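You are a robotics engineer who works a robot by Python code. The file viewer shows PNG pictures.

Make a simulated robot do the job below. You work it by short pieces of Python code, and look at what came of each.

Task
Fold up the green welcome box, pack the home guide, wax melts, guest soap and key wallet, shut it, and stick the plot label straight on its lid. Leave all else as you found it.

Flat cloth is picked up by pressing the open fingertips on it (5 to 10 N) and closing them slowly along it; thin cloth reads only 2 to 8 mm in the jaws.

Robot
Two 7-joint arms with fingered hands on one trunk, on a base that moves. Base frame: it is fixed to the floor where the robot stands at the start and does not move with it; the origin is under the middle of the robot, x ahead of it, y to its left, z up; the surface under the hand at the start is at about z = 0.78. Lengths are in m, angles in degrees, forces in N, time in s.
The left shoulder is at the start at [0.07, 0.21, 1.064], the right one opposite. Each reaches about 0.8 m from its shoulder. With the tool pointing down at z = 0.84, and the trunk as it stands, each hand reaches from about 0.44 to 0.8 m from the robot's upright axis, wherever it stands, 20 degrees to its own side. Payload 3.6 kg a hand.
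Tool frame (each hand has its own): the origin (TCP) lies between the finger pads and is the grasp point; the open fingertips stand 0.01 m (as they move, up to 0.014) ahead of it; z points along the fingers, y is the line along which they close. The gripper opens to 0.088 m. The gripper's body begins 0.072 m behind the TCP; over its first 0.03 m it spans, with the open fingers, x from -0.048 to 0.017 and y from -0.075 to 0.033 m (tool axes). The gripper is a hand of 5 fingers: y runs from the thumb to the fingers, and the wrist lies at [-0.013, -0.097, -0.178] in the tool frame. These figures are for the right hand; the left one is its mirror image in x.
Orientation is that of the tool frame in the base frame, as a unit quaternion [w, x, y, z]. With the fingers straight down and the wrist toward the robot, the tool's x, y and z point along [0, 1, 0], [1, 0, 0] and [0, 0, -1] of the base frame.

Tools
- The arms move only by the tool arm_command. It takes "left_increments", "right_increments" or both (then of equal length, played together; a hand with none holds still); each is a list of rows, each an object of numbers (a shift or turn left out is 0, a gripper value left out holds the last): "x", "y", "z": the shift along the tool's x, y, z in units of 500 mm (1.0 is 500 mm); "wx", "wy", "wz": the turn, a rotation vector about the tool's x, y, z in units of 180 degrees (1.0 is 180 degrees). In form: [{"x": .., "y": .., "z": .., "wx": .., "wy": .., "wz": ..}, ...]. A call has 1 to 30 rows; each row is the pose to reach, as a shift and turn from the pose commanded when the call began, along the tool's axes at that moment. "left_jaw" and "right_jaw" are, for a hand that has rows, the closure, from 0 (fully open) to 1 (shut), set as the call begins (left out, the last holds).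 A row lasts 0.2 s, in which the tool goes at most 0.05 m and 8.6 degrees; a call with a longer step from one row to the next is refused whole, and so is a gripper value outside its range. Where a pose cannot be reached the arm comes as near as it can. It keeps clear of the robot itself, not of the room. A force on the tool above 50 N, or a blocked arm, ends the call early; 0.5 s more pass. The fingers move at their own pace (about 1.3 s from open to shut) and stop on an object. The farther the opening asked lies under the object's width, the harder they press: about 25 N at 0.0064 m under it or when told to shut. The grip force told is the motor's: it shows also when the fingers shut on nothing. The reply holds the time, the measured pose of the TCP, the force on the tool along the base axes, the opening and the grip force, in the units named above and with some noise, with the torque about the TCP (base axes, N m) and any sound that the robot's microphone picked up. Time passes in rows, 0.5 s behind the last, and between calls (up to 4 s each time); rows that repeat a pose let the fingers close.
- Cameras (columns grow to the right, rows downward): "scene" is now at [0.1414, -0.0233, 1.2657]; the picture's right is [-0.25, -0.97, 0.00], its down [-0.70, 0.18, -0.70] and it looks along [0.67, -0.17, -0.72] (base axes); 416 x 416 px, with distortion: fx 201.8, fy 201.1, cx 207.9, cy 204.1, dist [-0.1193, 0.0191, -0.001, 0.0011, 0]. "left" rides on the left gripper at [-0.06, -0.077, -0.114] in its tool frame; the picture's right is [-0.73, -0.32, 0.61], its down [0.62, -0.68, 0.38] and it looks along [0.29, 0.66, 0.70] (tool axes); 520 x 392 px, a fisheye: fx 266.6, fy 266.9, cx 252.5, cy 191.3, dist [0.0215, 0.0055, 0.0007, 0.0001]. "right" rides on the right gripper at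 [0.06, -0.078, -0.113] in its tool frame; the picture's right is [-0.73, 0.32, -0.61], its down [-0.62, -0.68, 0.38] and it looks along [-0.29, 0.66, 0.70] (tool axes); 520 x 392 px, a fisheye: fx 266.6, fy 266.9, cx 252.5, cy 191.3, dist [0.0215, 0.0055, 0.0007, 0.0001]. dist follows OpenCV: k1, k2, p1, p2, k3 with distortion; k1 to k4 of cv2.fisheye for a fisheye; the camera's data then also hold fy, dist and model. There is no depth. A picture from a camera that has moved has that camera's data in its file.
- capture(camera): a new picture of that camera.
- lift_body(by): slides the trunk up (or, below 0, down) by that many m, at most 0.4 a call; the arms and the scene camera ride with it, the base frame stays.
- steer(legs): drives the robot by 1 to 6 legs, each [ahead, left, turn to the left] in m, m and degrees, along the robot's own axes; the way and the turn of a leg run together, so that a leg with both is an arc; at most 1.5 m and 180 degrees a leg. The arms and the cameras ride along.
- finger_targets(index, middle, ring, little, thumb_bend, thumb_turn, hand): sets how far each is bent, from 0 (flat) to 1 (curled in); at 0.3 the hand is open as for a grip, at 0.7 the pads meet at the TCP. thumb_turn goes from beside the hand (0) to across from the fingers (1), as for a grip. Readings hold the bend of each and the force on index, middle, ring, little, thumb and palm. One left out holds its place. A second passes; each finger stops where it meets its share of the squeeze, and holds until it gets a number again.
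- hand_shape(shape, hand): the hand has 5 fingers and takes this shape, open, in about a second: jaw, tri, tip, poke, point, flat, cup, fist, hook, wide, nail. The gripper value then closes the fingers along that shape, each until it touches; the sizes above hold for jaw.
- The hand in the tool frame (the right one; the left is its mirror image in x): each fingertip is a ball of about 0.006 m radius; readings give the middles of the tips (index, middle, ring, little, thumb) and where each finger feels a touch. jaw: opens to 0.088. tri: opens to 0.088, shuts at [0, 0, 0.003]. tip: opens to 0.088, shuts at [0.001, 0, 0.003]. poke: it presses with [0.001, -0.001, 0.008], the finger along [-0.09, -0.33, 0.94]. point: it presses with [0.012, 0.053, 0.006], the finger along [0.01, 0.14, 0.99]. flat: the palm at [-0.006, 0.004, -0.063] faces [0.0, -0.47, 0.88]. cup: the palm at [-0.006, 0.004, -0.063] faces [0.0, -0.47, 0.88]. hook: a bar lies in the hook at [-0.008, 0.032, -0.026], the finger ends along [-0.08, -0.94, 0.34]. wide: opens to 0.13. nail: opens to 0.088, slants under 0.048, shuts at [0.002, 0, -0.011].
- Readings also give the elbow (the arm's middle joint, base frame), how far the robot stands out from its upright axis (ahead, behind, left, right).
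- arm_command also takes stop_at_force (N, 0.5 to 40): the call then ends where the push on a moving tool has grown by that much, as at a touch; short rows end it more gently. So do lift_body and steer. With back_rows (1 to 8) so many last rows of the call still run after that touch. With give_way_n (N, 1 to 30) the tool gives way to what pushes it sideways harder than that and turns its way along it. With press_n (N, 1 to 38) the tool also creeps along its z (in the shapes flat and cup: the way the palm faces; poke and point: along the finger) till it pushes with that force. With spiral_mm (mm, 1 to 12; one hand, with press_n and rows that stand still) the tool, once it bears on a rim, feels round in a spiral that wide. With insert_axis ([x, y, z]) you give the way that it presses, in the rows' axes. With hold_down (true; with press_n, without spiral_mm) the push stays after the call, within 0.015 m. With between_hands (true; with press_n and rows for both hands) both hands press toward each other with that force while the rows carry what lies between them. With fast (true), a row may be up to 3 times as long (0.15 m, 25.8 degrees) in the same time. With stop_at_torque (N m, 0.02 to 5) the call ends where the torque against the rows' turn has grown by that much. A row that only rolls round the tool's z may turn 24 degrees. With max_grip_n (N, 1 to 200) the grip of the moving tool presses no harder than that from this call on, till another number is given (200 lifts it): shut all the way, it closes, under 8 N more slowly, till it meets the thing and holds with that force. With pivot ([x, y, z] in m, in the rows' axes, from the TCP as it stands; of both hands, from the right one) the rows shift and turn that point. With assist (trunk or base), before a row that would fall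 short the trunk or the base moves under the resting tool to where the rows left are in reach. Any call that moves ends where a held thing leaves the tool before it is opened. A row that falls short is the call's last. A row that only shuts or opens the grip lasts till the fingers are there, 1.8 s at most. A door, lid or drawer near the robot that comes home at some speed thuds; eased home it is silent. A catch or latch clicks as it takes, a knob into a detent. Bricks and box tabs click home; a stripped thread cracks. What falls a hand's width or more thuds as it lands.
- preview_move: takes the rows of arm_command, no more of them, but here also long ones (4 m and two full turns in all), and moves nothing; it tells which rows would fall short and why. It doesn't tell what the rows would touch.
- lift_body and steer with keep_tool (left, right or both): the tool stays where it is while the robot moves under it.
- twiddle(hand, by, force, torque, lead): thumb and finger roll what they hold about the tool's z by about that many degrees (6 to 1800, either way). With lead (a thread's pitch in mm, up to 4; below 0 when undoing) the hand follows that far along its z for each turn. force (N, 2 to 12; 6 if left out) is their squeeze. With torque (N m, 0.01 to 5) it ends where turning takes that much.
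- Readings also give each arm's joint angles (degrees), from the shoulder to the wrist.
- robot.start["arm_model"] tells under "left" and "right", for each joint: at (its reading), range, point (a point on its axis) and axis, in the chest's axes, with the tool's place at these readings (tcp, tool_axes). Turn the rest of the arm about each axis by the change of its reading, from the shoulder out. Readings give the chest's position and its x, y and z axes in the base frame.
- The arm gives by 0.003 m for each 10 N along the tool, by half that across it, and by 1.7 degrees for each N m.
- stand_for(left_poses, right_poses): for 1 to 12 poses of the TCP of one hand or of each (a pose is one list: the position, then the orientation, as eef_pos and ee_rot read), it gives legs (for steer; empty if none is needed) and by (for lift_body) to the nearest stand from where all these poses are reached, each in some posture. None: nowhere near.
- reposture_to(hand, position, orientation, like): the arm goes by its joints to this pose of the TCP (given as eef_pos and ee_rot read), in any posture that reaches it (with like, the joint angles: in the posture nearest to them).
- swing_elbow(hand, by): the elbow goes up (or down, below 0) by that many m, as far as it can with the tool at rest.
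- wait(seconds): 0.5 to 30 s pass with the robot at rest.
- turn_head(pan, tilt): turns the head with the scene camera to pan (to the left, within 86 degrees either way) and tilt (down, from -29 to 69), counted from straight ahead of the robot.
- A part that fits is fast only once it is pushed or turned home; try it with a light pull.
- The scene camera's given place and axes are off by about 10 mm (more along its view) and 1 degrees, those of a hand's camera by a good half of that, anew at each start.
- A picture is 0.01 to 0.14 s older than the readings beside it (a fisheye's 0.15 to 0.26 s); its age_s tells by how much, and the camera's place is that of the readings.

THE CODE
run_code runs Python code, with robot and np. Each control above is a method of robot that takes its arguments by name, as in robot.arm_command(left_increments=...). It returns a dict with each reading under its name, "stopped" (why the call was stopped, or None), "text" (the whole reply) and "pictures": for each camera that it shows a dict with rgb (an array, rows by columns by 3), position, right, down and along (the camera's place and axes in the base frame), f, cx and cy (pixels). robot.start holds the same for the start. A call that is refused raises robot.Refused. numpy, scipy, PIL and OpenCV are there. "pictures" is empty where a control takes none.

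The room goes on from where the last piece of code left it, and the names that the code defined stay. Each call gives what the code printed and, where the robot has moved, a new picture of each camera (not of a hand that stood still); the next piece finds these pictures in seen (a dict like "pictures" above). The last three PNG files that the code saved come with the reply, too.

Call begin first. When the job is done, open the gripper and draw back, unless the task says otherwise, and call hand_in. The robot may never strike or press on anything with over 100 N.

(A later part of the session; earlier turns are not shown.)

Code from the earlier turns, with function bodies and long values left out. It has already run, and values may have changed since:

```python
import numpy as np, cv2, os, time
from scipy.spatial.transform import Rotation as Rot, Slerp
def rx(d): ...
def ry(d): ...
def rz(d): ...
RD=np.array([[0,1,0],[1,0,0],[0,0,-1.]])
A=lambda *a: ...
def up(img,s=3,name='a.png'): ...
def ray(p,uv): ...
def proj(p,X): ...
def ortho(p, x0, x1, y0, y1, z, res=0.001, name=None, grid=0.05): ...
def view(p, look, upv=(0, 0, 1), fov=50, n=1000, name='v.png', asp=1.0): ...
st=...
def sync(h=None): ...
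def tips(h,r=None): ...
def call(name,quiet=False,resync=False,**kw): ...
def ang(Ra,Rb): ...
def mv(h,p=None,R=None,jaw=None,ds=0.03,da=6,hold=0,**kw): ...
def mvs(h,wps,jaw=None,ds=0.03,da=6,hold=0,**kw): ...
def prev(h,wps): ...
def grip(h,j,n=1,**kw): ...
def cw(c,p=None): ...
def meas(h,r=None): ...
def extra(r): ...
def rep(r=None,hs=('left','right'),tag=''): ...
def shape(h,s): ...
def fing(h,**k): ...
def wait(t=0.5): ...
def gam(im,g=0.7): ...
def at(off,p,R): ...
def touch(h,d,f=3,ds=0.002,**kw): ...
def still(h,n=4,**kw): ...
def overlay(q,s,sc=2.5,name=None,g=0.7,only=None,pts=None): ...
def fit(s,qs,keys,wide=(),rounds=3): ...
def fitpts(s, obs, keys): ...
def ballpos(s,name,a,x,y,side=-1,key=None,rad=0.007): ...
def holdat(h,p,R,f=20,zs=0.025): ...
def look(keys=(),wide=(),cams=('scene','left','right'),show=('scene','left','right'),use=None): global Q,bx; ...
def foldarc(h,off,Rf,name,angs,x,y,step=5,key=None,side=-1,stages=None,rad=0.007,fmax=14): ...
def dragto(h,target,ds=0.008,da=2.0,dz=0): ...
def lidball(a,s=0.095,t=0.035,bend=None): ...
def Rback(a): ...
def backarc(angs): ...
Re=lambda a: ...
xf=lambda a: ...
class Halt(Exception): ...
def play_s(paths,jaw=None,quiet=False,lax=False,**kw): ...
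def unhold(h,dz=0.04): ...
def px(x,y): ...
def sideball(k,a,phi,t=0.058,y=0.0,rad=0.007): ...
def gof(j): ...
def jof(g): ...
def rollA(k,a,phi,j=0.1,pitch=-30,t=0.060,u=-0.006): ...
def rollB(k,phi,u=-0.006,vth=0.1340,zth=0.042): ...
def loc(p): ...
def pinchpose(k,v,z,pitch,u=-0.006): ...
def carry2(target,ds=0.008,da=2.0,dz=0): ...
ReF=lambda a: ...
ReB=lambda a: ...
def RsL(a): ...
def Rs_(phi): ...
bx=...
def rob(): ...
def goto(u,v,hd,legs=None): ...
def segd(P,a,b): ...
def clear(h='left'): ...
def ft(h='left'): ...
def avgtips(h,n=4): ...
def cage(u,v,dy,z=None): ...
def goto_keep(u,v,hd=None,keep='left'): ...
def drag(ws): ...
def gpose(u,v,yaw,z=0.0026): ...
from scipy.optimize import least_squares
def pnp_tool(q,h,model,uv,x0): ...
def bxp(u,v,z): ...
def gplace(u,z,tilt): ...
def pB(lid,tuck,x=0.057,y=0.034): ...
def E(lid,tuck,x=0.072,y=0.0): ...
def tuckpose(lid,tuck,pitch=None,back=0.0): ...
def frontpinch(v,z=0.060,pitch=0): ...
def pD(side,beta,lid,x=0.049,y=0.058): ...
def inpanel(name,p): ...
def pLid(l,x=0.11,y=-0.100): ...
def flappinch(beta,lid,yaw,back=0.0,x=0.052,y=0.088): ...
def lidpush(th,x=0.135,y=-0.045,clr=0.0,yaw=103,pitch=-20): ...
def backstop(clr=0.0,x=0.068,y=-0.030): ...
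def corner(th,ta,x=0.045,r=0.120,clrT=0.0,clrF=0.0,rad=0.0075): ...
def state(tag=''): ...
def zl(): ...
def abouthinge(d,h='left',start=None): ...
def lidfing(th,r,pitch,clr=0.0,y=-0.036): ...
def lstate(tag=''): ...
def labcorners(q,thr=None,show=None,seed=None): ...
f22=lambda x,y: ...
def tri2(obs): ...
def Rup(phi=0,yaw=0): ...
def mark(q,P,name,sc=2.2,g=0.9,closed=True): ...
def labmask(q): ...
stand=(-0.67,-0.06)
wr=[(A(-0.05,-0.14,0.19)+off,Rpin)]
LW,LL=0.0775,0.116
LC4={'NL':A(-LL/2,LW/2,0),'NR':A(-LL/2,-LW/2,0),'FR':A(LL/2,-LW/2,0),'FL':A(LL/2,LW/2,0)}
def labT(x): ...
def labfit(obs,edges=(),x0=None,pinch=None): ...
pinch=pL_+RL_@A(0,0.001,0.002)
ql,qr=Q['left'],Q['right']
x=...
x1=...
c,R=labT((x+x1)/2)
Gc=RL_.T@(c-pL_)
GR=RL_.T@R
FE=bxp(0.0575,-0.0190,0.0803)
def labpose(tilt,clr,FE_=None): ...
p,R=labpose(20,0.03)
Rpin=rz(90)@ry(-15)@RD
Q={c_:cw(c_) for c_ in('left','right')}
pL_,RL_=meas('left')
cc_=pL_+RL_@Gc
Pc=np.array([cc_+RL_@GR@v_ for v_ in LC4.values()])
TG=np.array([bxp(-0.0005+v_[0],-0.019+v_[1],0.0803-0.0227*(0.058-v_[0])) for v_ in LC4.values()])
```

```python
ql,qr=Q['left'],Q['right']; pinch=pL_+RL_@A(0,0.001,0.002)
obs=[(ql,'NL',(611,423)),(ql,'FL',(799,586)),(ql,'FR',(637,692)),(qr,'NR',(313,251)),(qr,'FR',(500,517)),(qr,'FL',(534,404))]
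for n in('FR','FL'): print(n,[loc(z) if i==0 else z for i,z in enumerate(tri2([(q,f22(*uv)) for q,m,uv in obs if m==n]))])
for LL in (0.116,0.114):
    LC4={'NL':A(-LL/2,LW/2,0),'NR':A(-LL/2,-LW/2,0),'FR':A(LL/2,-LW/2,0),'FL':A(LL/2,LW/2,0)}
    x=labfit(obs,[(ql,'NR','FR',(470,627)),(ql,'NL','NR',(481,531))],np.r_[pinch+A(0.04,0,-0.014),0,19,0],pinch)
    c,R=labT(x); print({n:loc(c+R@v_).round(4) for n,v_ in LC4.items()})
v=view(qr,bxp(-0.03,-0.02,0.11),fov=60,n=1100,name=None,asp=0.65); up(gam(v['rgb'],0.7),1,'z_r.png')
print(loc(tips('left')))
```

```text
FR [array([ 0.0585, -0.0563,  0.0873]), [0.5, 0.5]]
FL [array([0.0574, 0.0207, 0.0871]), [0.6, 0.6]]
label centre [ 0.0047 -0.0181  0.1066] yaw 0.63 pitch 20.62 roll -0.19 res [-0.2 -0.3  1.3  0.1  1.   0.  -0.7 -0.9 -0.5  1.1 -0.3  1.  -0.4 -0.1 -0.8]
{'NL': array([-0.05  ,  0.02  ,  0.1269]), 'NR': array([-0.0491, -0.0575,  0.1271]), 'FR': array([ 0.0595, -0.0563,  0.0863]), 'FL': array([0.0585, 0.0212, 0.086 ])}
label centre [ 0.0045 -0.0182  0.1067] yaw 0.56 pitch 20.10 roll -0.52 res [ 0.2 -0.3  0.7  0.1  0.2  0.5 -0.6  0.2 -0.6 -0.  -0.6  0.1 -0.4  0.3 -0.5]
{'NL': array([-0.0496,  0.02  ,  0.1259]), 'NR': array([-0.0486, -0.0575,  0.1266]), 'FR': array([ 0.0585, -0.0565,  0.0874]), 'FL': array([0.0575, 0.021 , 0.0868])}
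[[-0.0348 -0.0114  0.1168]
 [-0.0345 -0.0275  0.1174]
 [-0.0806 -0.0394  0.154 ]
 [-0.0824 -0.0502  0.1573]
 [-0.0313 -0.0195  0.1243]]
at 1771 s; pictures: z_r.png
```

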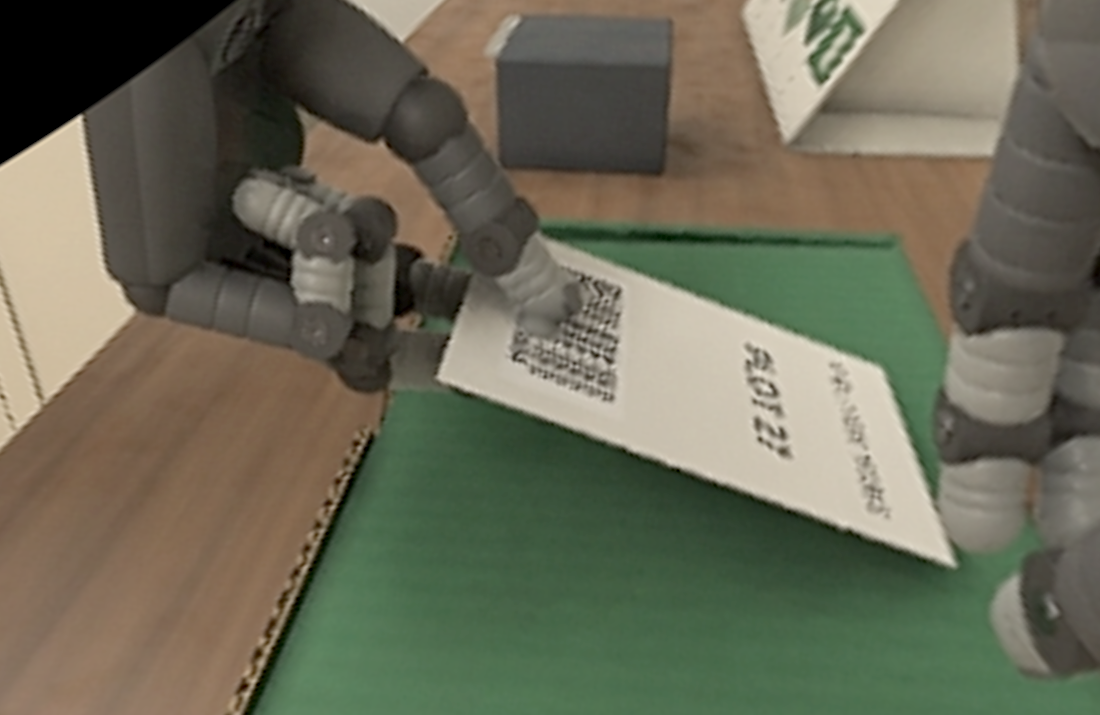

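```python
LL=0.1145
LC4={'NL':A(-LL/2,LW/2,0),'NR':A(-LL/2,-LW/2,0),'FR':A(LL/2,-LW/2,0),'FL':A(LL/2,LW/2,0)}
c,R=labT(x); R=rz(bx['yaw']+0.45)@ry(x[4])@rx(x[5])
p0c,R0c=st.cmd['left']; Gc=R0c.T@(c-p0c); GR=R0c.T@R     # relative to the commanded pose
FE=bxp(0.0570,-0.0190,0.0803)
shape('right','tip'); grip('right',0.52,8,quiet=True); print(ft('right'))
mv('left',*labpose(20,0.004),ds=0.003,hold=2,quiet=True)
mv('left',*labpose(20,-0.001),ds=0.0015,hold=3)
Rpin=rz(bx['yaw']+90)@ry(0)@RD
print(prev('right',[(bxp(0.047,-0.019,0.125),Rpin),(bxp(0.047,-0.019,0.09),Rpin)]))
mv('right',bxp(0.047,-0.019,0.118),Rpin,ds=0.015,hold=2); print(st.r['right_joint angles']); print(loc(tips('right')))
wait(0.5); Q={c_:cw(c_) for c_ in('left','right')}
TG=np.array([bxp(-0.0005+v_[0],-0.019+v_[1],0.0803-0.0227*(0.058-v_[0])) for v_ in LC4.values()])
for c_ in Q: overlay(Q[c_],bx,2.2,name='o_%s.png'%c_,only=('lid','front'),pts=TG,g=0.85)
```

```text
[[ 0.0001  0.0271  0.0037]
 [-0.0072 -0.0029 -0.0392]
 [-0.0214 -0.0052 -0.0467]
 [-0.0314 -0.0068 -0.0522]
 [-0.0011 -0.0282  0.0018]]
 L [-0.1172  0.0869  0.1143] F [0.2 1.2 0.2] gap 0.0001 ff [10.6, 10.7, 0.1, 0.1, 21.4, 0.0]
every row is in reach
 R [-0.0313  0.0848  0.1199] F [-0.6  0.5  0.3] gap 0.0429 ff [0.1, 0.1, 0.0, 0.0, 0.1, 0.1]
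[74.2, 37.8, -76.7, 67.9, 100.2, -58.4, -40.3]
[[ 0.0488  0.0069  0.1163]
 [ 0.0564 -0.0232  0.1591]
 [ 0.0706 -0.0255  0.1665]
 [ 0.0806 -0.027   0.172 ]
 [ 0.0502 -0.0484  0.118 ]]
at 1779 s; pictures: scene, right, left, o_left.png, o_right.png
```

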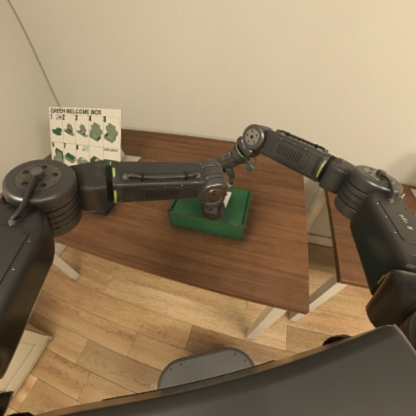

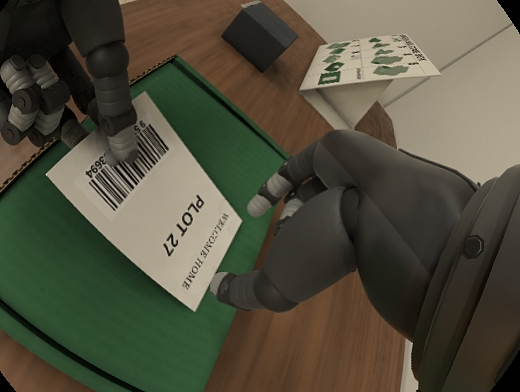

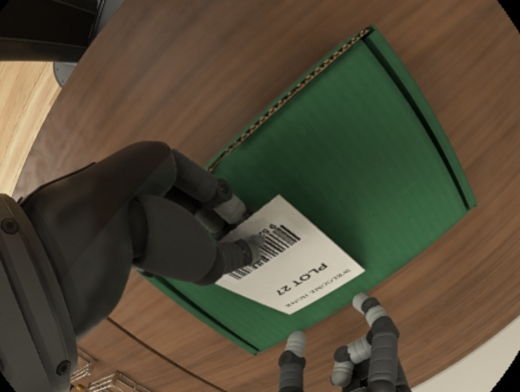

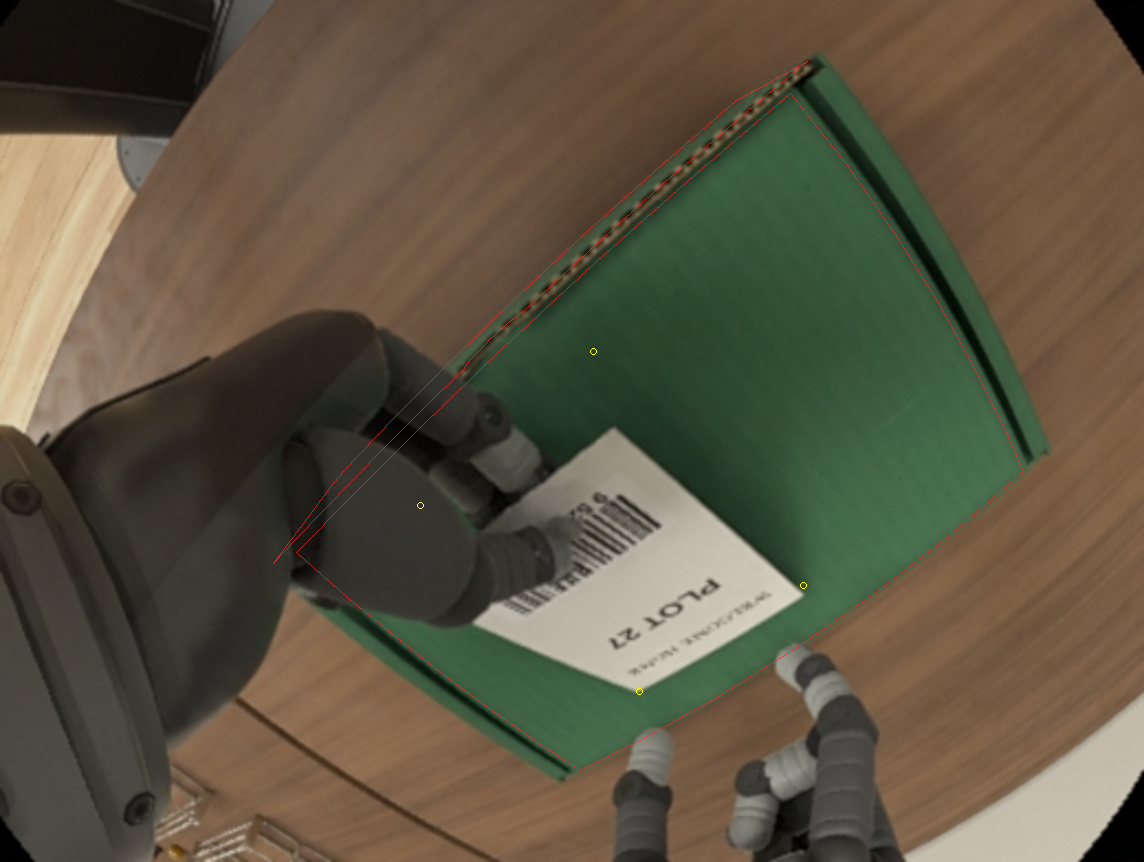

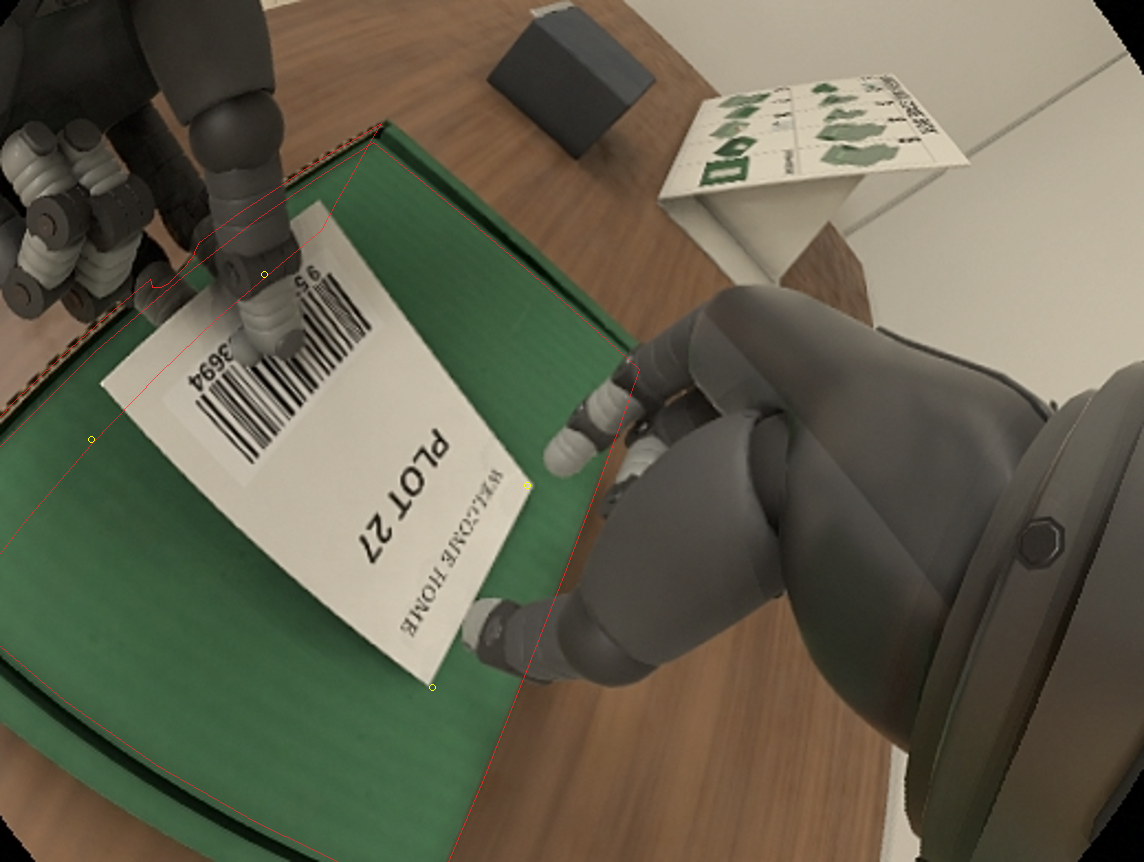

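```python
ql,qr=Q['left'],Q['right']; pL_,RL_=meas('left'); pinch=pL_+RL_@A(0,0.001,0.002)
obs=[(ql,'NL',(615,428)),(ql,'FL',(803,596)),(ql,'FR',(637,692)),(qr,'NR',(100,383)),(qr,'FR',(430,686)),(qr,'FL',(532,487)),(qr,'NL',(319,200))]
for n in('FR','FL','NL'): print(n,[loc(z) if i==0 else z for i,z in enumerate(tri2([(q,f22(*uv)) for q,m,uv in obs if m==n]))])
x=labfit(obs,[(ql,'NR','FR',(476,623))],np.r_[pinch+A(0.04,0,-0.014),0,19,0],pinch)
c,R=labT(x); print({n:loc(c+R@v_).round(4) for n,v_ in LC4.items()})
ortho(ql,-0.18,0.02,-0.04,0.25,0.080,res=0.00025,name='o_box.png',grid=0.02);
ortho(qr,-0.18,0.02,-0.04,0.25,0.080,res=0.00025,name='o_box2.png',grid=0.02);
```

```text
FR [array([ 0.0556, -0.0579,  0.0811]), [0.1, 0.1]]
FL [array([0.0572, 0.0177, 0.0842]), [0.2, 0.2]]
NL [array([-0.0506,  0.0187,  0.1214]), [0.3, 0.3]]
label centre [ 0.0026 -0.0196  0.1007] yaw -0.32 pitch 19.07 roll 2.74 res [ 0.3 -1.4  0.9 -1.  -0.4 -0.2 -0.7  0.8 -0.7  1.3  0.8 -0.5  0.8 -0.1 -0.8 -1.1]
{'NL': array([-0.0506,  0.0194,  0.1211]), 'NR': array([-0.0523, -0.058 ,  0.1176]), 'FR': array([ 0.0559, -0.0586,  0.0802]), 'FL': array([0.0576, 0.0188, 0.0837])}
at 1779 s; pictures: o_box.png, o_box2.png
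```

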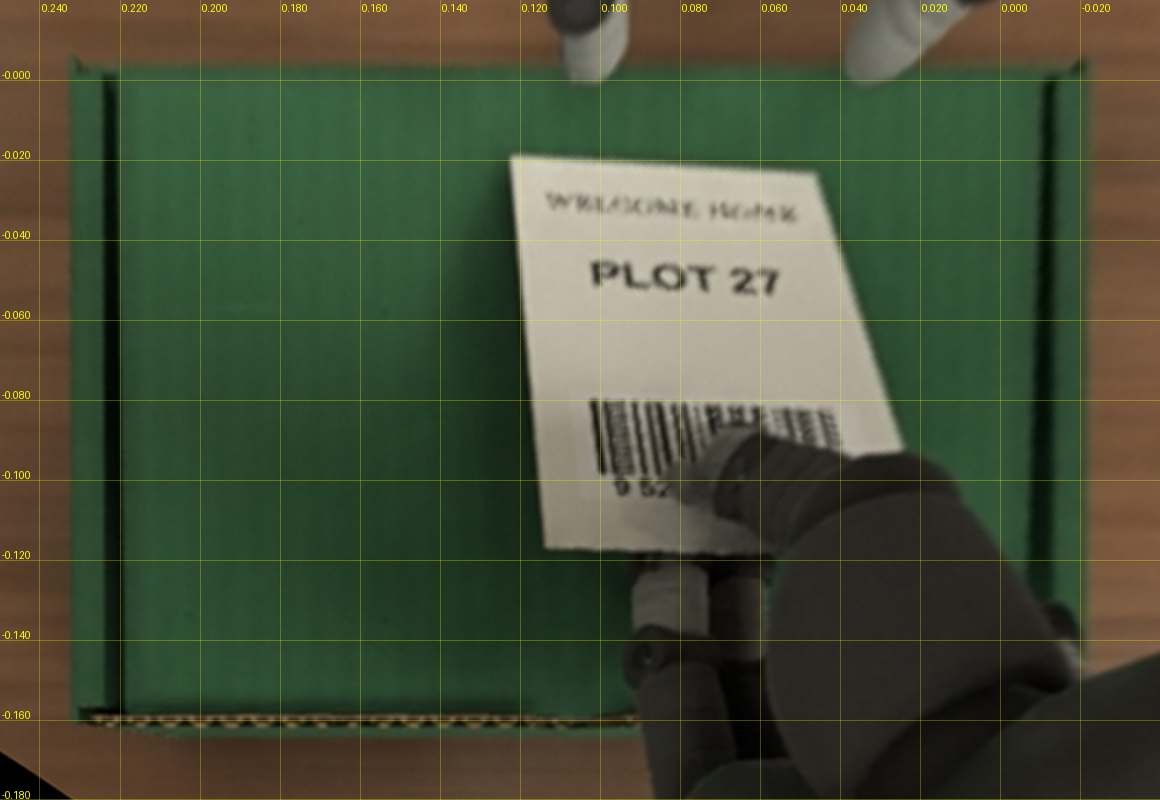

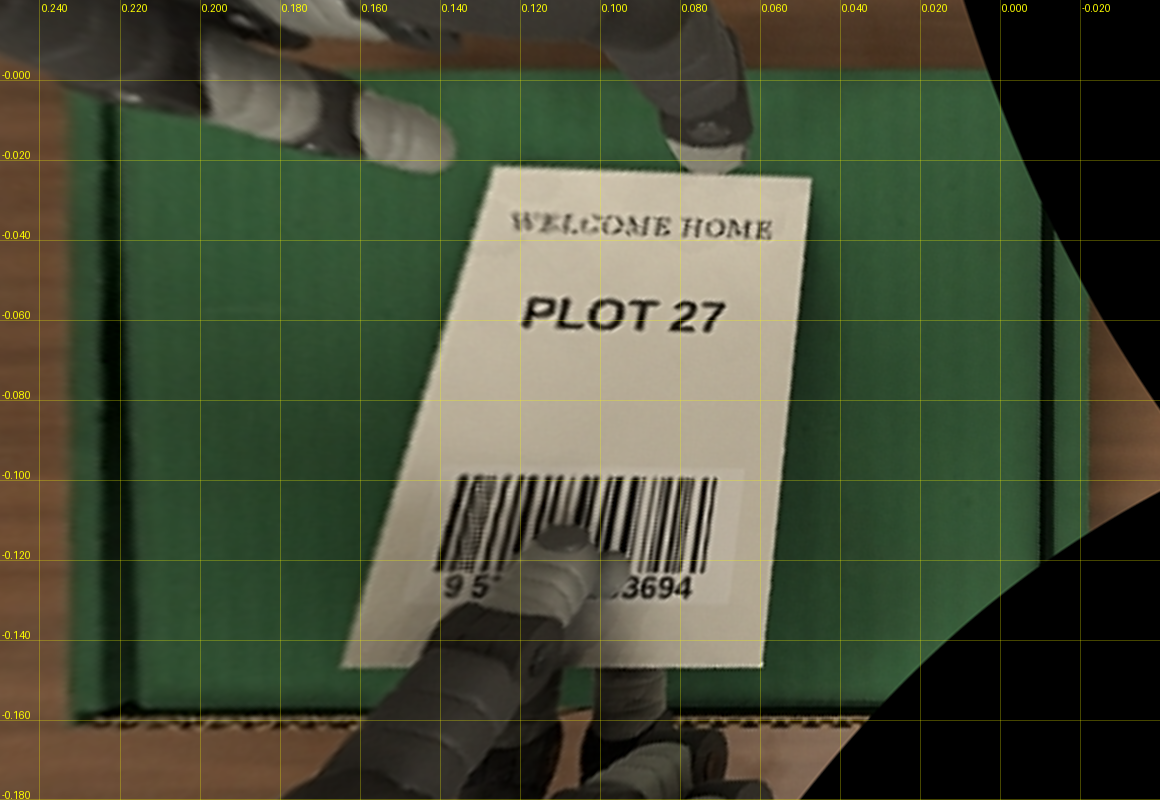

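```python
Rpin=rz(bx['yaw']+90)@ry(1.0)@RD
mv('right',bxp(0.045,-0.018,0.102),Rpin,ds=0.005,hold=2,quiet=True); print(loc(tips('right'))[[0,4]])
touch('right',[0,0,-0.014],f=1.5,ds=0.001); rep(hs=('right',)); print(loc(tips('right'))[[0,4]])
still('right',10,press_n=3,hold_down=True); print(loc(tips('right'))[[0,4]]); rep()
wait(0.5); Q={c_:cw(c_) for c_ in('left','right')}
ortho(Q['left'],-0.18,0.02,-0.04,0.25,0.080,res=0.00025,name='o_box.png',grid=0.02);
ortho(Q['right'],-0.18,0.02,-0.04,0.25,0.080,res=0.00025,name='o_box2.png',grid=0.02);
print(st.r['left_bend'])
```

```text
[[ 0.0447  0.0086  0.0998]
 [ 0.0462 -0.0467  0.1025]]
 R [-0.0353  0.0867  0.0952] F [ 0.3 -0.3  3.1] gap 0.0409 ff [1.9, 0.0, 0.0, 0.1, 0.0, 0.1]
   >> stopped in row 11 (right hand): the force on the tool changed by as much as was asked; the commanded pose now lies on the row's line, as far along as the tool got
 R [-0.0353  0.0867  0.0952] F [ 0.3 -0.3  3.1] gap 0.0409 ff [1.9, 0.0, 0.0, 0.1, 0.0, 0.1]
   >> stopped in row 11 (right hand): the force on the tool changed by as much as was asked; the commanded pose now lies on the row's line, as far along as the tool got
[[ 0.0455  0.0087  0.0903]
 [ 0.0462 -0.0466  0.0938]]
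 R [-0.0337  0.0859  0.0944] F [ 0.9 -1.1  3.8] gap 0.0423 ff [3.2, 0.1, 0.0, 0.0, 0.0, 0.0]
[[ 0.0471  0.0079  0.0896]
 [ 0.0477 -0.0474  0.0929]]
 L [-0.1176  0.0868  0.1144] F [-1.4 -0.1 -0.2] gap 0.0001 ff [10.7, 11.3, 0.1, 0.0, 21.7, 0.0]
 R [-0.0337  0.0859  0.0944] F [ 0.9 -1.1  3.8] gap 0.0423 ff [3.2, 0.1, 0.0, 0.0, 0.0, 0.0]
[0.71, 0.71, 1.0, 1.0, 0.73, 1.0]
at 1786 s; pictures: scene, right, o_box.png, o_box2.png
```

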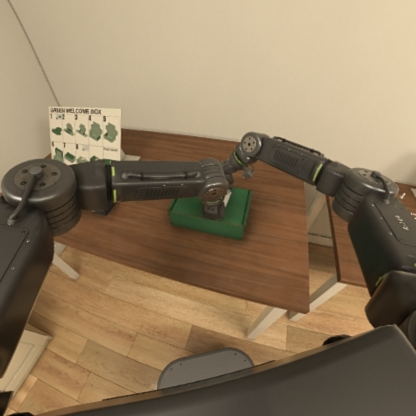

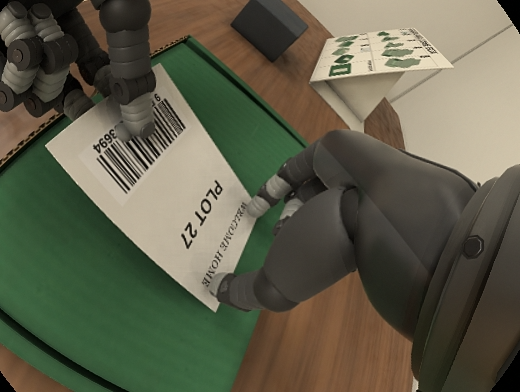

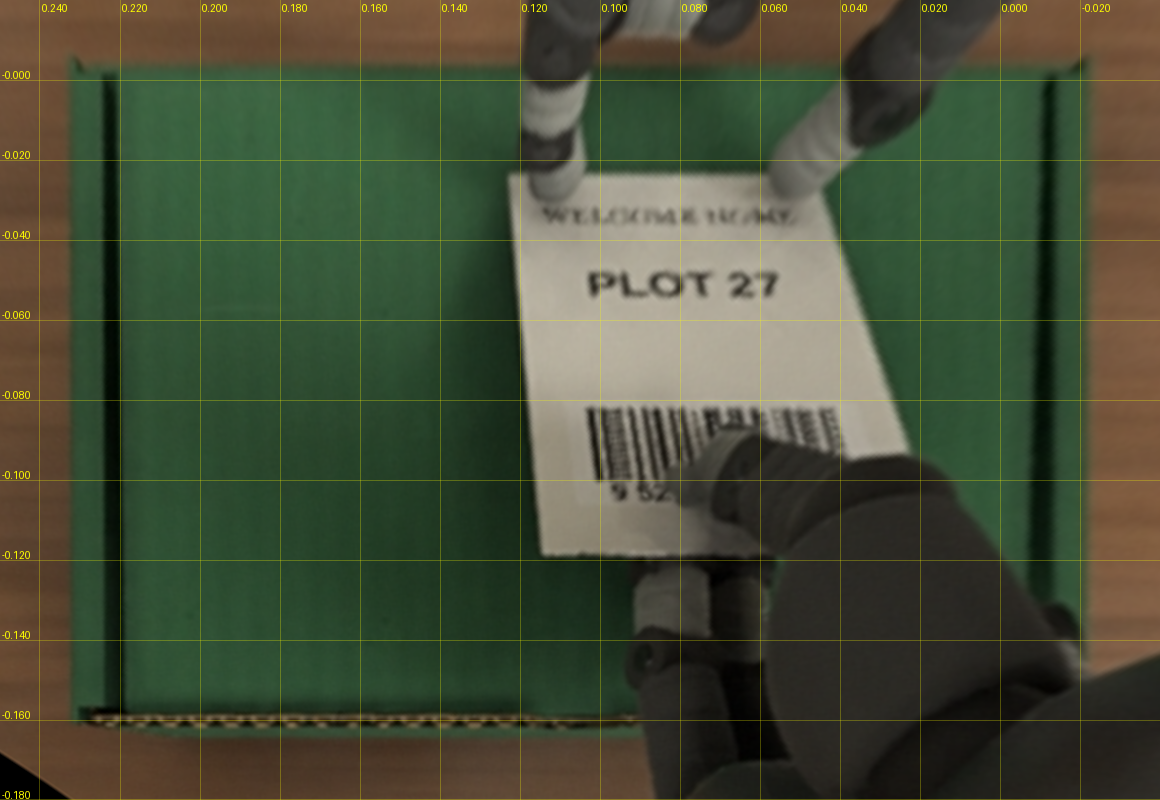

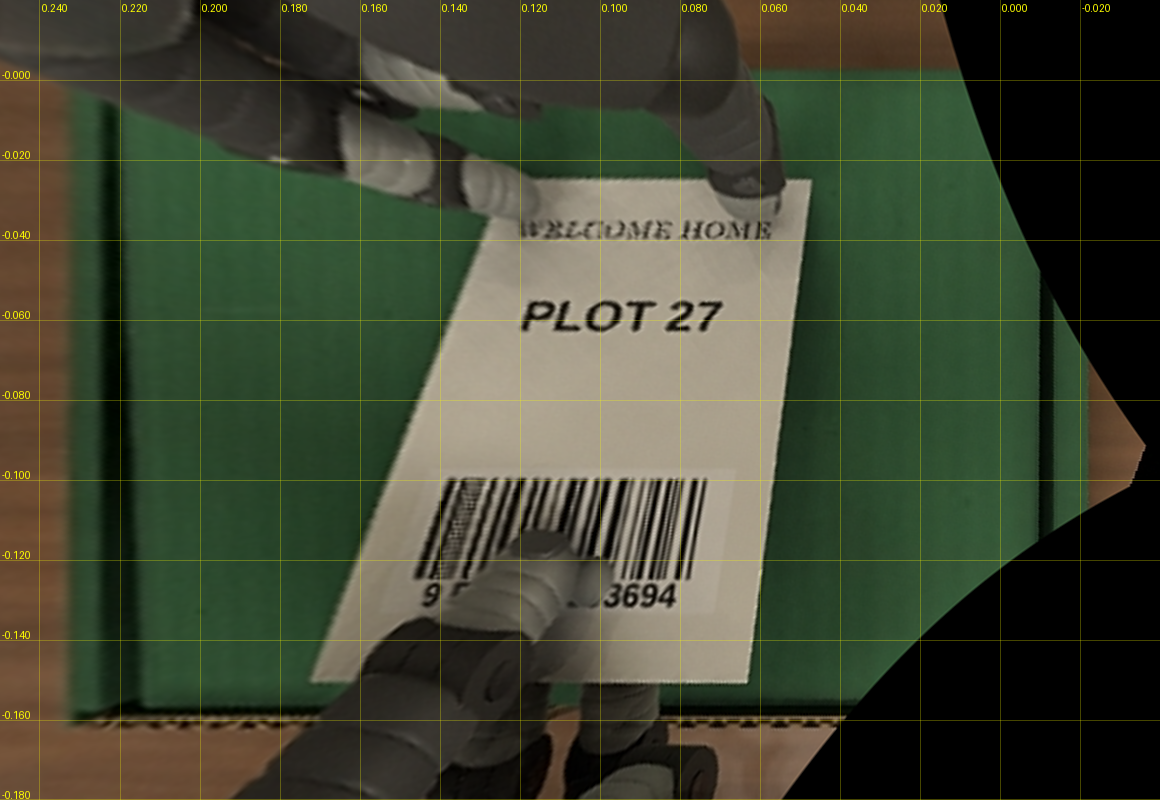

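```python
sync('right'); p,R=st.cmd['right']; ti=ft('right')[0]; c0=p+R@ti
R2=R@RD.T@ry(-3.2)@RD
mv('right',*at(ti,c0+A(0,0,-0.0003),R2),da=1,hold=2,lax=True); print(loc(tips('right'))[[0,4]])
still('right',10,press_n=4,hold_down=True); print(loc(tips('right'))[[0,4]]); rep()
```

```text
R [-0.0351  0.0856  0.0965] F [ 0.5 -0.7  8.3] gap 0.0421 ff [0.0, 0.0, 0.0, 0.1, 8.6, 0.0]
[[ 0.0456  0.0074  0.0946]
 [ 0.0466 -0.0474  0.0934]]
 R [-0.0342  0.0868  0.0959] F [ 0.2 -0.1  4.1] gap 0.042 ff [0.1, 0.1, 0.0, 0.1, 4.3, 0.0]
[[ 0.0465  0.0086  0.094 ]
 [ 0.0467 -0.0466  0.092 ]]
 L [-0.1176  0.087   0.1144] F [-1.5  0.2  0. ] gap 0.0001 ff [10.8, 11.6, 0.0, 0.0, 21.8, 0.0]
 R [-0.0342  0.0868  0.0959] F [ 0.2 -0.1  4.1] gap 0.042 ff [0.1, 0.1, 0.0, 0.1, 4.3, 0.0]
at 1789 s; pictures: scene
```

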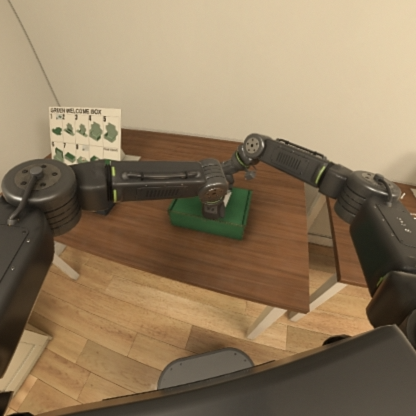

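```python
def eul(h): 
    M=meas(h)[1]@RD.T; return Rot.from_matrix(M).as_euler('ZYX',degrees=True).round(2)
print(eul('right'),ft('right')[[0,4]],st.r.get('right_touch'))
pit=eul('right')[1]
for k in range(4):
    ffs=st.r['right_finger forces']
    if ffs[0]>1.0 and ffs[4]>1.0: break
    pit+= 1.2 if ffs[4]>ffs[0] else -0.7
    p,R=meas('right'); st.cmd['right']=(p,R); tt=ft('right')[4 if ffs[4]>ffs[0] else 0]; c0=p+R@tt
    mv('right',*at(tt,c0,rz(bx['yaw']+90)@ry(pit)@RD),da=1,hold=1,lax=True,quiet=True)
    still('right',10,press_n=4,hold_down=True,quiet=True); print(pit,eul('right'),loc(tips('right'))[[0,4]].tolist(),st.r['right_finger forces'])
```

```text
[90.1  -1.72  0.03] [[-0.0004  0.0268  0.0027]
 [-0.0006 -0.0285  0.003 ]] [None, None, None, None, [0.0026, -0.0321, 0.0096]]
-0.52 [90.22 -0.92 -0.04] [[0.04758740178989749, 0.007070863121830899, 0.09192883056495679], [0.04689795469044679, -0.047741221433810994, 0.09215254771276592]] [0.0, 0.0, 0.1, 0.1, 3.6, 0.0]
0.6799999999999999 [90.1   0.34  0.02] [[0.04612652186858198, 0.0077698015738868935, 0.09213451676173683], [0.04552827632272977, -0.047827419547982766, 0.09276784589638853]] [2.5, 0.0, 0.0, 0.0, 1.9, 0.0]
at 1796 s; pictures: scene
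```

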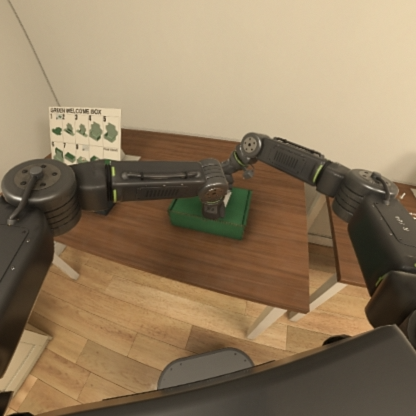

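```python
fing('left',thumb_bend=0.56); wait(1.0); rep(); print(st.r['left_bend']); print(loc(tips('left'))[[0,1,4]],loc(tips('right'))[[0,4]])
Q={c_:cw(c_) for c_ in('left','right')}
ortho(Q['left'],-0.18,0.02,-0.04,0.25,0.080,res=0.00025,name='o_box.png',grid=0.02);
up(gam(Q['right']['rgb'],0.85),2.2,'r.png')
```

```text
L [-0.1175  0.0869  0.1144] F [-0.6  0.1 -1.5] gap 0.0146 ff [0.2, 0.3, 0.0, 0.1, 0.1, 0.0]
 R [-0.034   0.0863  0.0943] F [ 0.3 -0.3  3.3] gap 0.0421 ff [4.4, 0.0, 0.0, 0.0, 0.3, 0.0]
[0.7, 0.71, 1.0, 1.0, 0.6, 1.0]
[[-0.0368 -0.0107  0.1096]
 [-0.0368 -0.0258  0.109 ]
 [-0.0217 -0.0221  0.1327]] [[ 0.0461  0.0081  0.0901]
 [ 0.0462 -0.0468  0.0924]]
at 1798 s; pictures: scene, left, o_box.png, r.png
```

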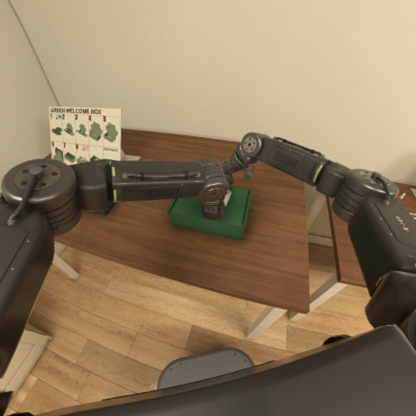

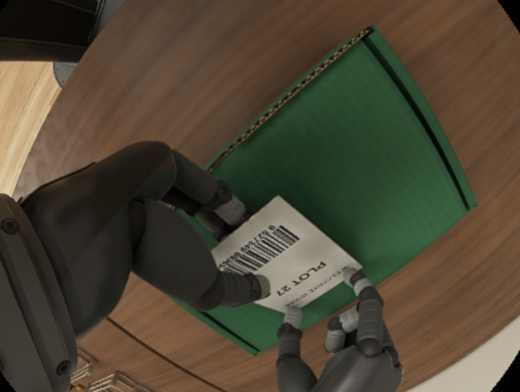

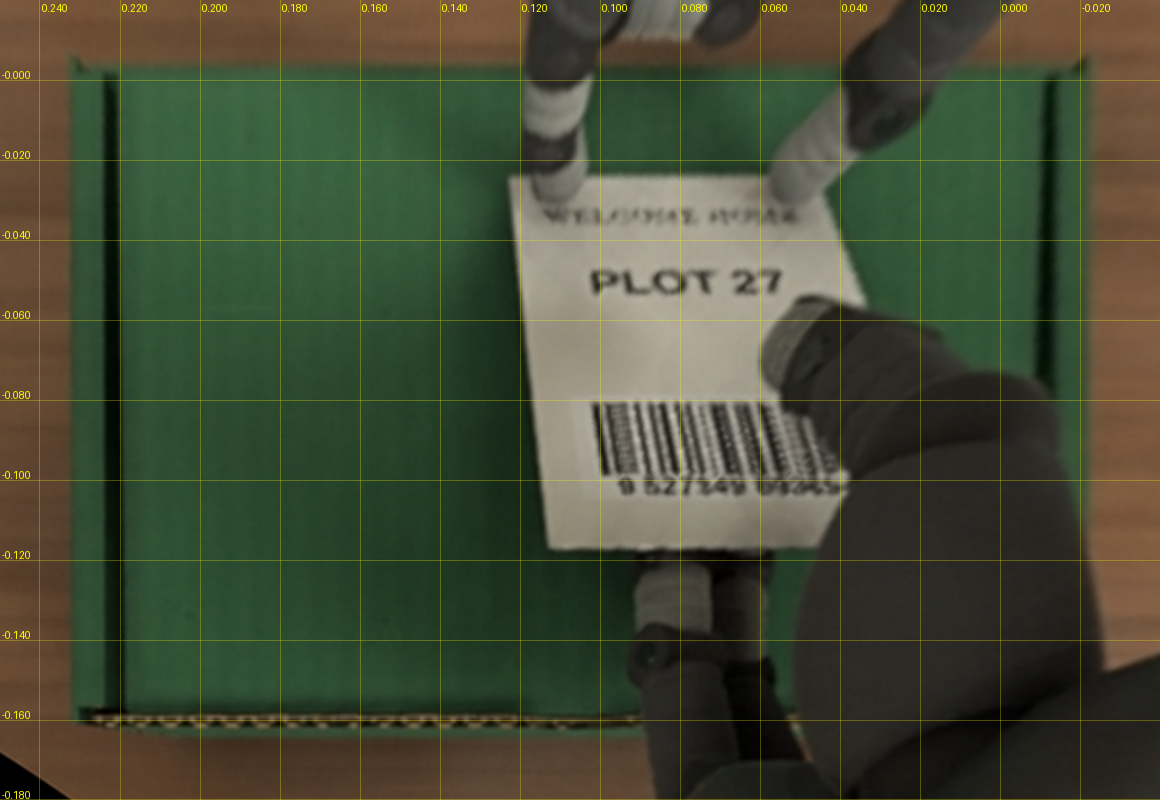

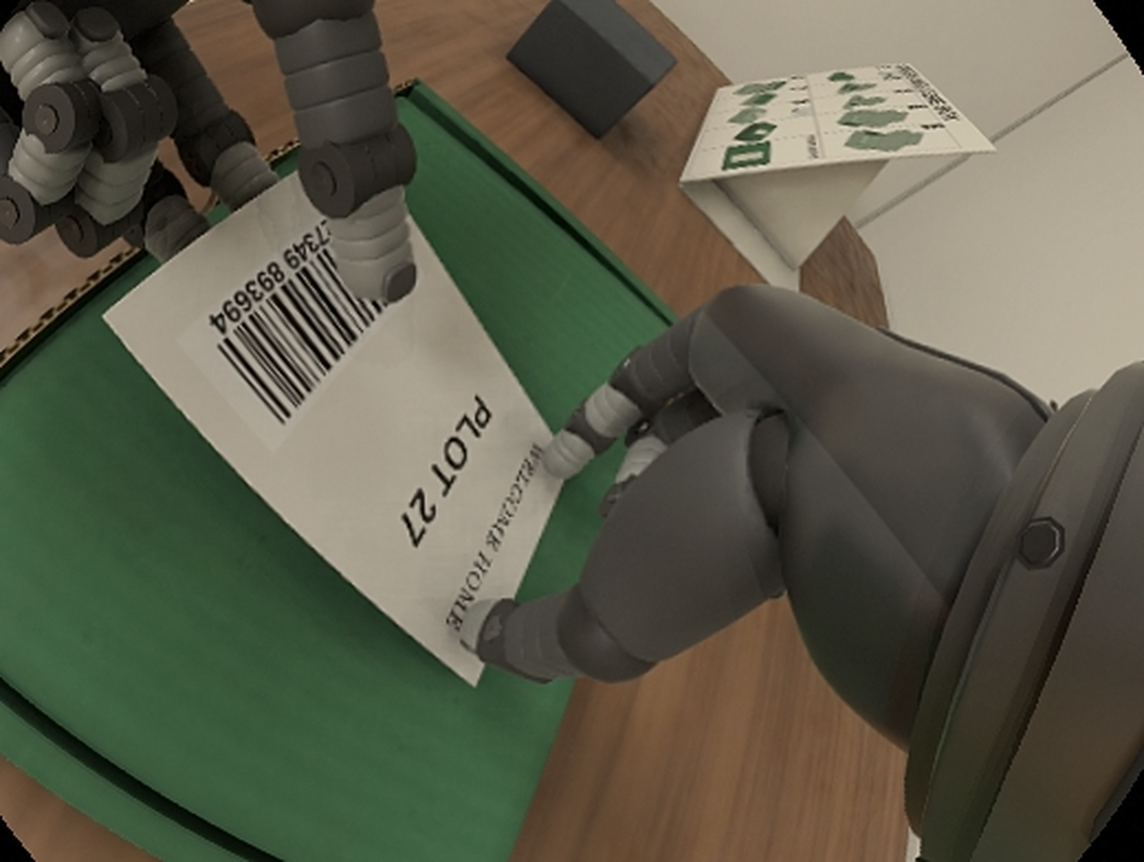

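```python
for k in range(4):
    ffs=st.r['right_finger forces']
    if ffs[0]>1.0 and ffs[4]>1.0: break
    pit+= 0.4 if ffs[4]>ffs[0] else -0.5
    p,R=meas('right'); st.cmd['right']=(p,R); tt=ft('right')[4 if ffs[4]>ffs[0] else 0]; c0=p+R@tt
    mv('right',*at(tt,c0,rz(bx['yaw']+90)@ry(pit)@RD),da=1,hold=1,lax=True,quiet=True)
    still('right',10,press_n=4,hold_down=True,quiet=True); print(round(pit,2),st.r['right_finger forces'])
cm=ft('left')[:2].mean(0); vm=loc(tips('left'))[:2,1].mean(); print(cm,vm)
def under(u,z,phi): return at(cm,bxp(u,vm,z),Rup(phi,bx['yaw']))
print(prev('left',[under(-0.040,0.102,37),under(-0.045,0.096,42),under(-0.07,0.097,42),under(-0.12,0.12,38)]))
for u_,z_,ph_ in [(-0.040,0.1035,37),(-0.045,0.0975,42)]:
    mv('left',*under(u_,z_,ph_),ds=0.0012,da=1,hold=4,quiet=True); print(loc(tips('left'))[[0,1,4]].tolist(),st.r['left_finger forces'],st.r['right_finger forces'],loc(tips('right'))[0])
print(st.r['left_joint angles'])
wait(0.5); Q={c_:cw(c_) for c_ in('left','right')}
ortho(Q['left'],-0.18,0.02,-0.04,0.25,0.080,res=0.00025,name='o_box.png',grid=0.02);
up(gam(Q['right']['rgb'],0.85),2.2,'r.png')
```

```text
0.18 [2.5, 0.1, 0.1, 0.1, 1.7, 0.1]
[0.0002 0.0042 0.003 ] -0.018065999091812193
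every row is in reach
[[-0.04056678906269698, -0.00886686130435694, 0.10399666539609363], [-0.040442692094746976, -0.023968456419350158, 0.10356489586803648], [-0.023348885190789488, -0.019715587422316154, 0.12585962329010383]] [0.1, 0.4, 0.1, 0.1, 0.1, 0.0] [3.3, 0.1, 0.1, 0.1, 1.4, 0.0] [0.0472 0.0076 0.0911]
[[-0.04516082710430829, -0.010586555918686881, 0.0992075659962366], [-0.044236523484489594, -0.0257858765824183, 0.0997788051575845], [-0.026131291385208436, -0.021413679902976764, 0.11952480391245734]] [0.2, 0.2, 0.1, 0.0, 0.1, 0.1] [2.9, 0.0, 0.0, 0.1, 0.8, 0.0] [0.0459 0.0066 0.0907]
[85.2, -2.4, -99.0, 71.8, 79.6, -72.3, -131.2]
at 1807 s; pictures: scene, left, o_box.png, r.png
```

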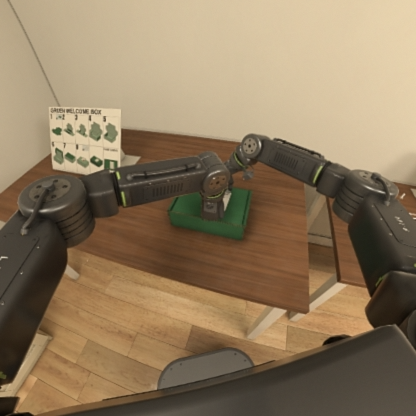

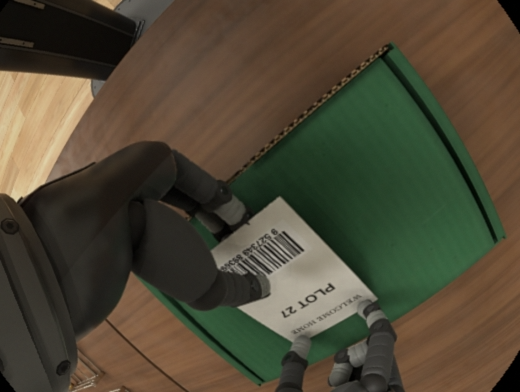

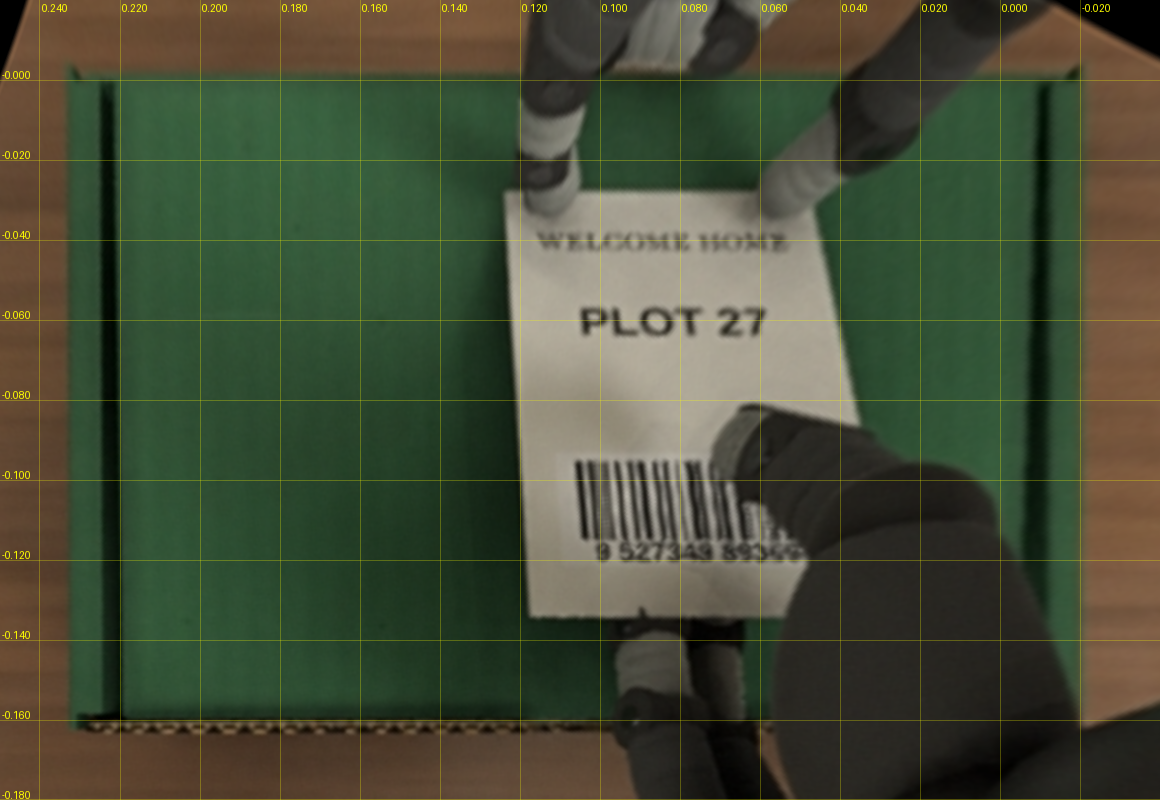

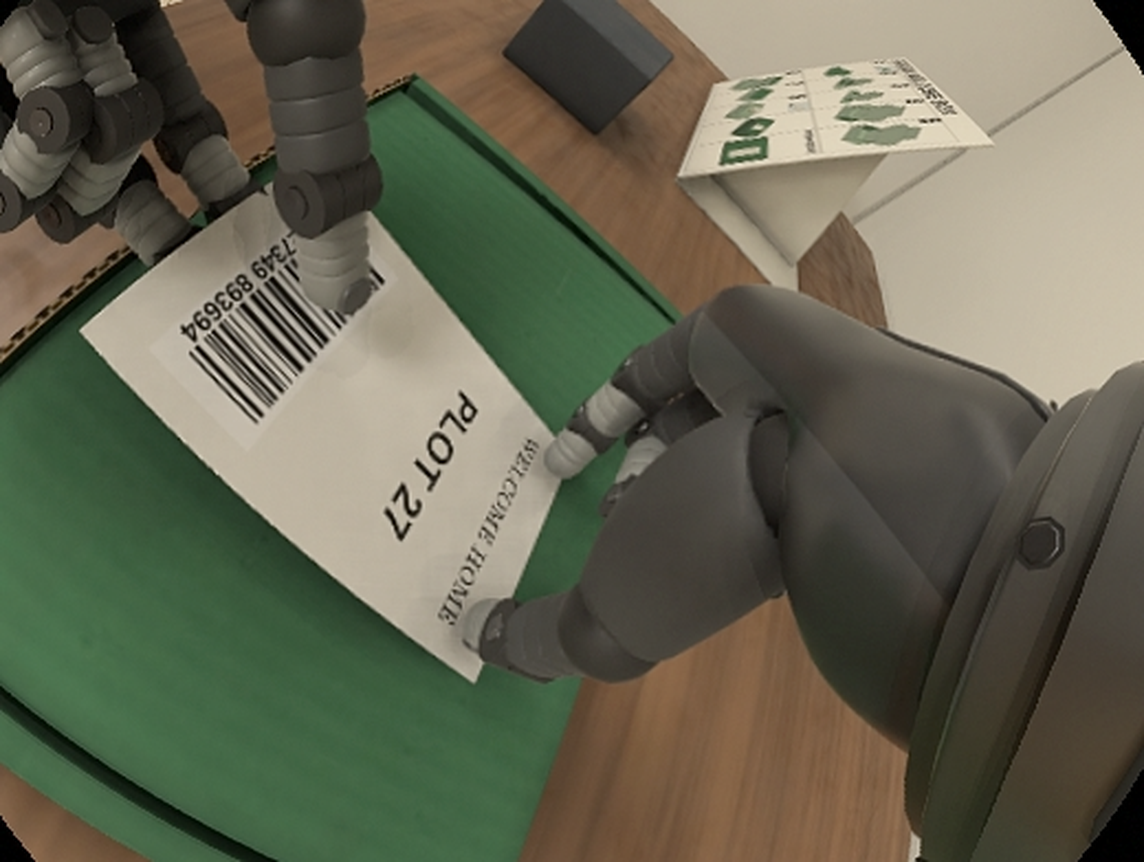

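```python
for u_,z_,ph_ in [(-0.050,0.094,43),(-0.056,0.093,43),(-0.062,0.093,43),(-0.070,0.094,43)]:
    mv('left',*under(u_,z_,ph_),ds=0.0008,da=1,hold=4,quiet=True); print(loc(tips('left'))[0],st.r['left_finger forces'],st.r['right_finger forces'],loc(tips('right'))[0],extra(st.r)[:120])
wait(1.5); rep(); Q={c_:cw(c_) for c_ in('left','right')}
ortho(Q['left'],-0.18,0.02,-0.04,0.25,0.080,res=0.00025,name='o_box.png',grid=0.02);
up(gam(Q['right']['rgb'],0.85),2.2,'r.png')
```

```text
[-0.0514 -0.0105  0.0935] [0.2, 0.1, 0.0, 0.0, 0.0, 0.1] [5.4, 0.1, 0.0, 0.1, 0.1, 0.0] [0.0461 0.0072 0.0876] 
[-0.0571 -0.0088  0.0925] [0.0, 0.3, 0.1, 0.0, 0.0, 0.0] [3.5, 0.0, 0.0, 0.1, 0.1, 0.0] [0.0463 0.0068 0.087 ] 
[-0.063  -0.0106  0.0942] [0.1, 0.2, 0.0, 0.1, 0.0, 0.0] [3.7, 0.0, 0.1, 0.1, 0.1, 0.1] [0.0463 0.0067 0.0873] 
[-0.07   -0.0114  0.0964] [0.0, 0.0, 0.1, 0.0, 0.0, 0.0] [4.3, 0.0, 0.1, 0.0, 0.0, 0.1] [0.0464 0.0081 0.0863] 
 L [-0.1507  0.087   0.101 ] F [-0.1 -0.2  0.3] gap 0.0126 ff [0.0, 0.0, 0.0, 0.0, 0.1, 0.0]
 R [-0.0345  0.0866  0.0891] F [-0.7 -0.2  4.6] gap 0.0427 ff [4.2, 0.0, 0.0, 0.0, 0.1, 0.0]
at 1820 s; pictures: scene, left, o_box.png, r.png
```

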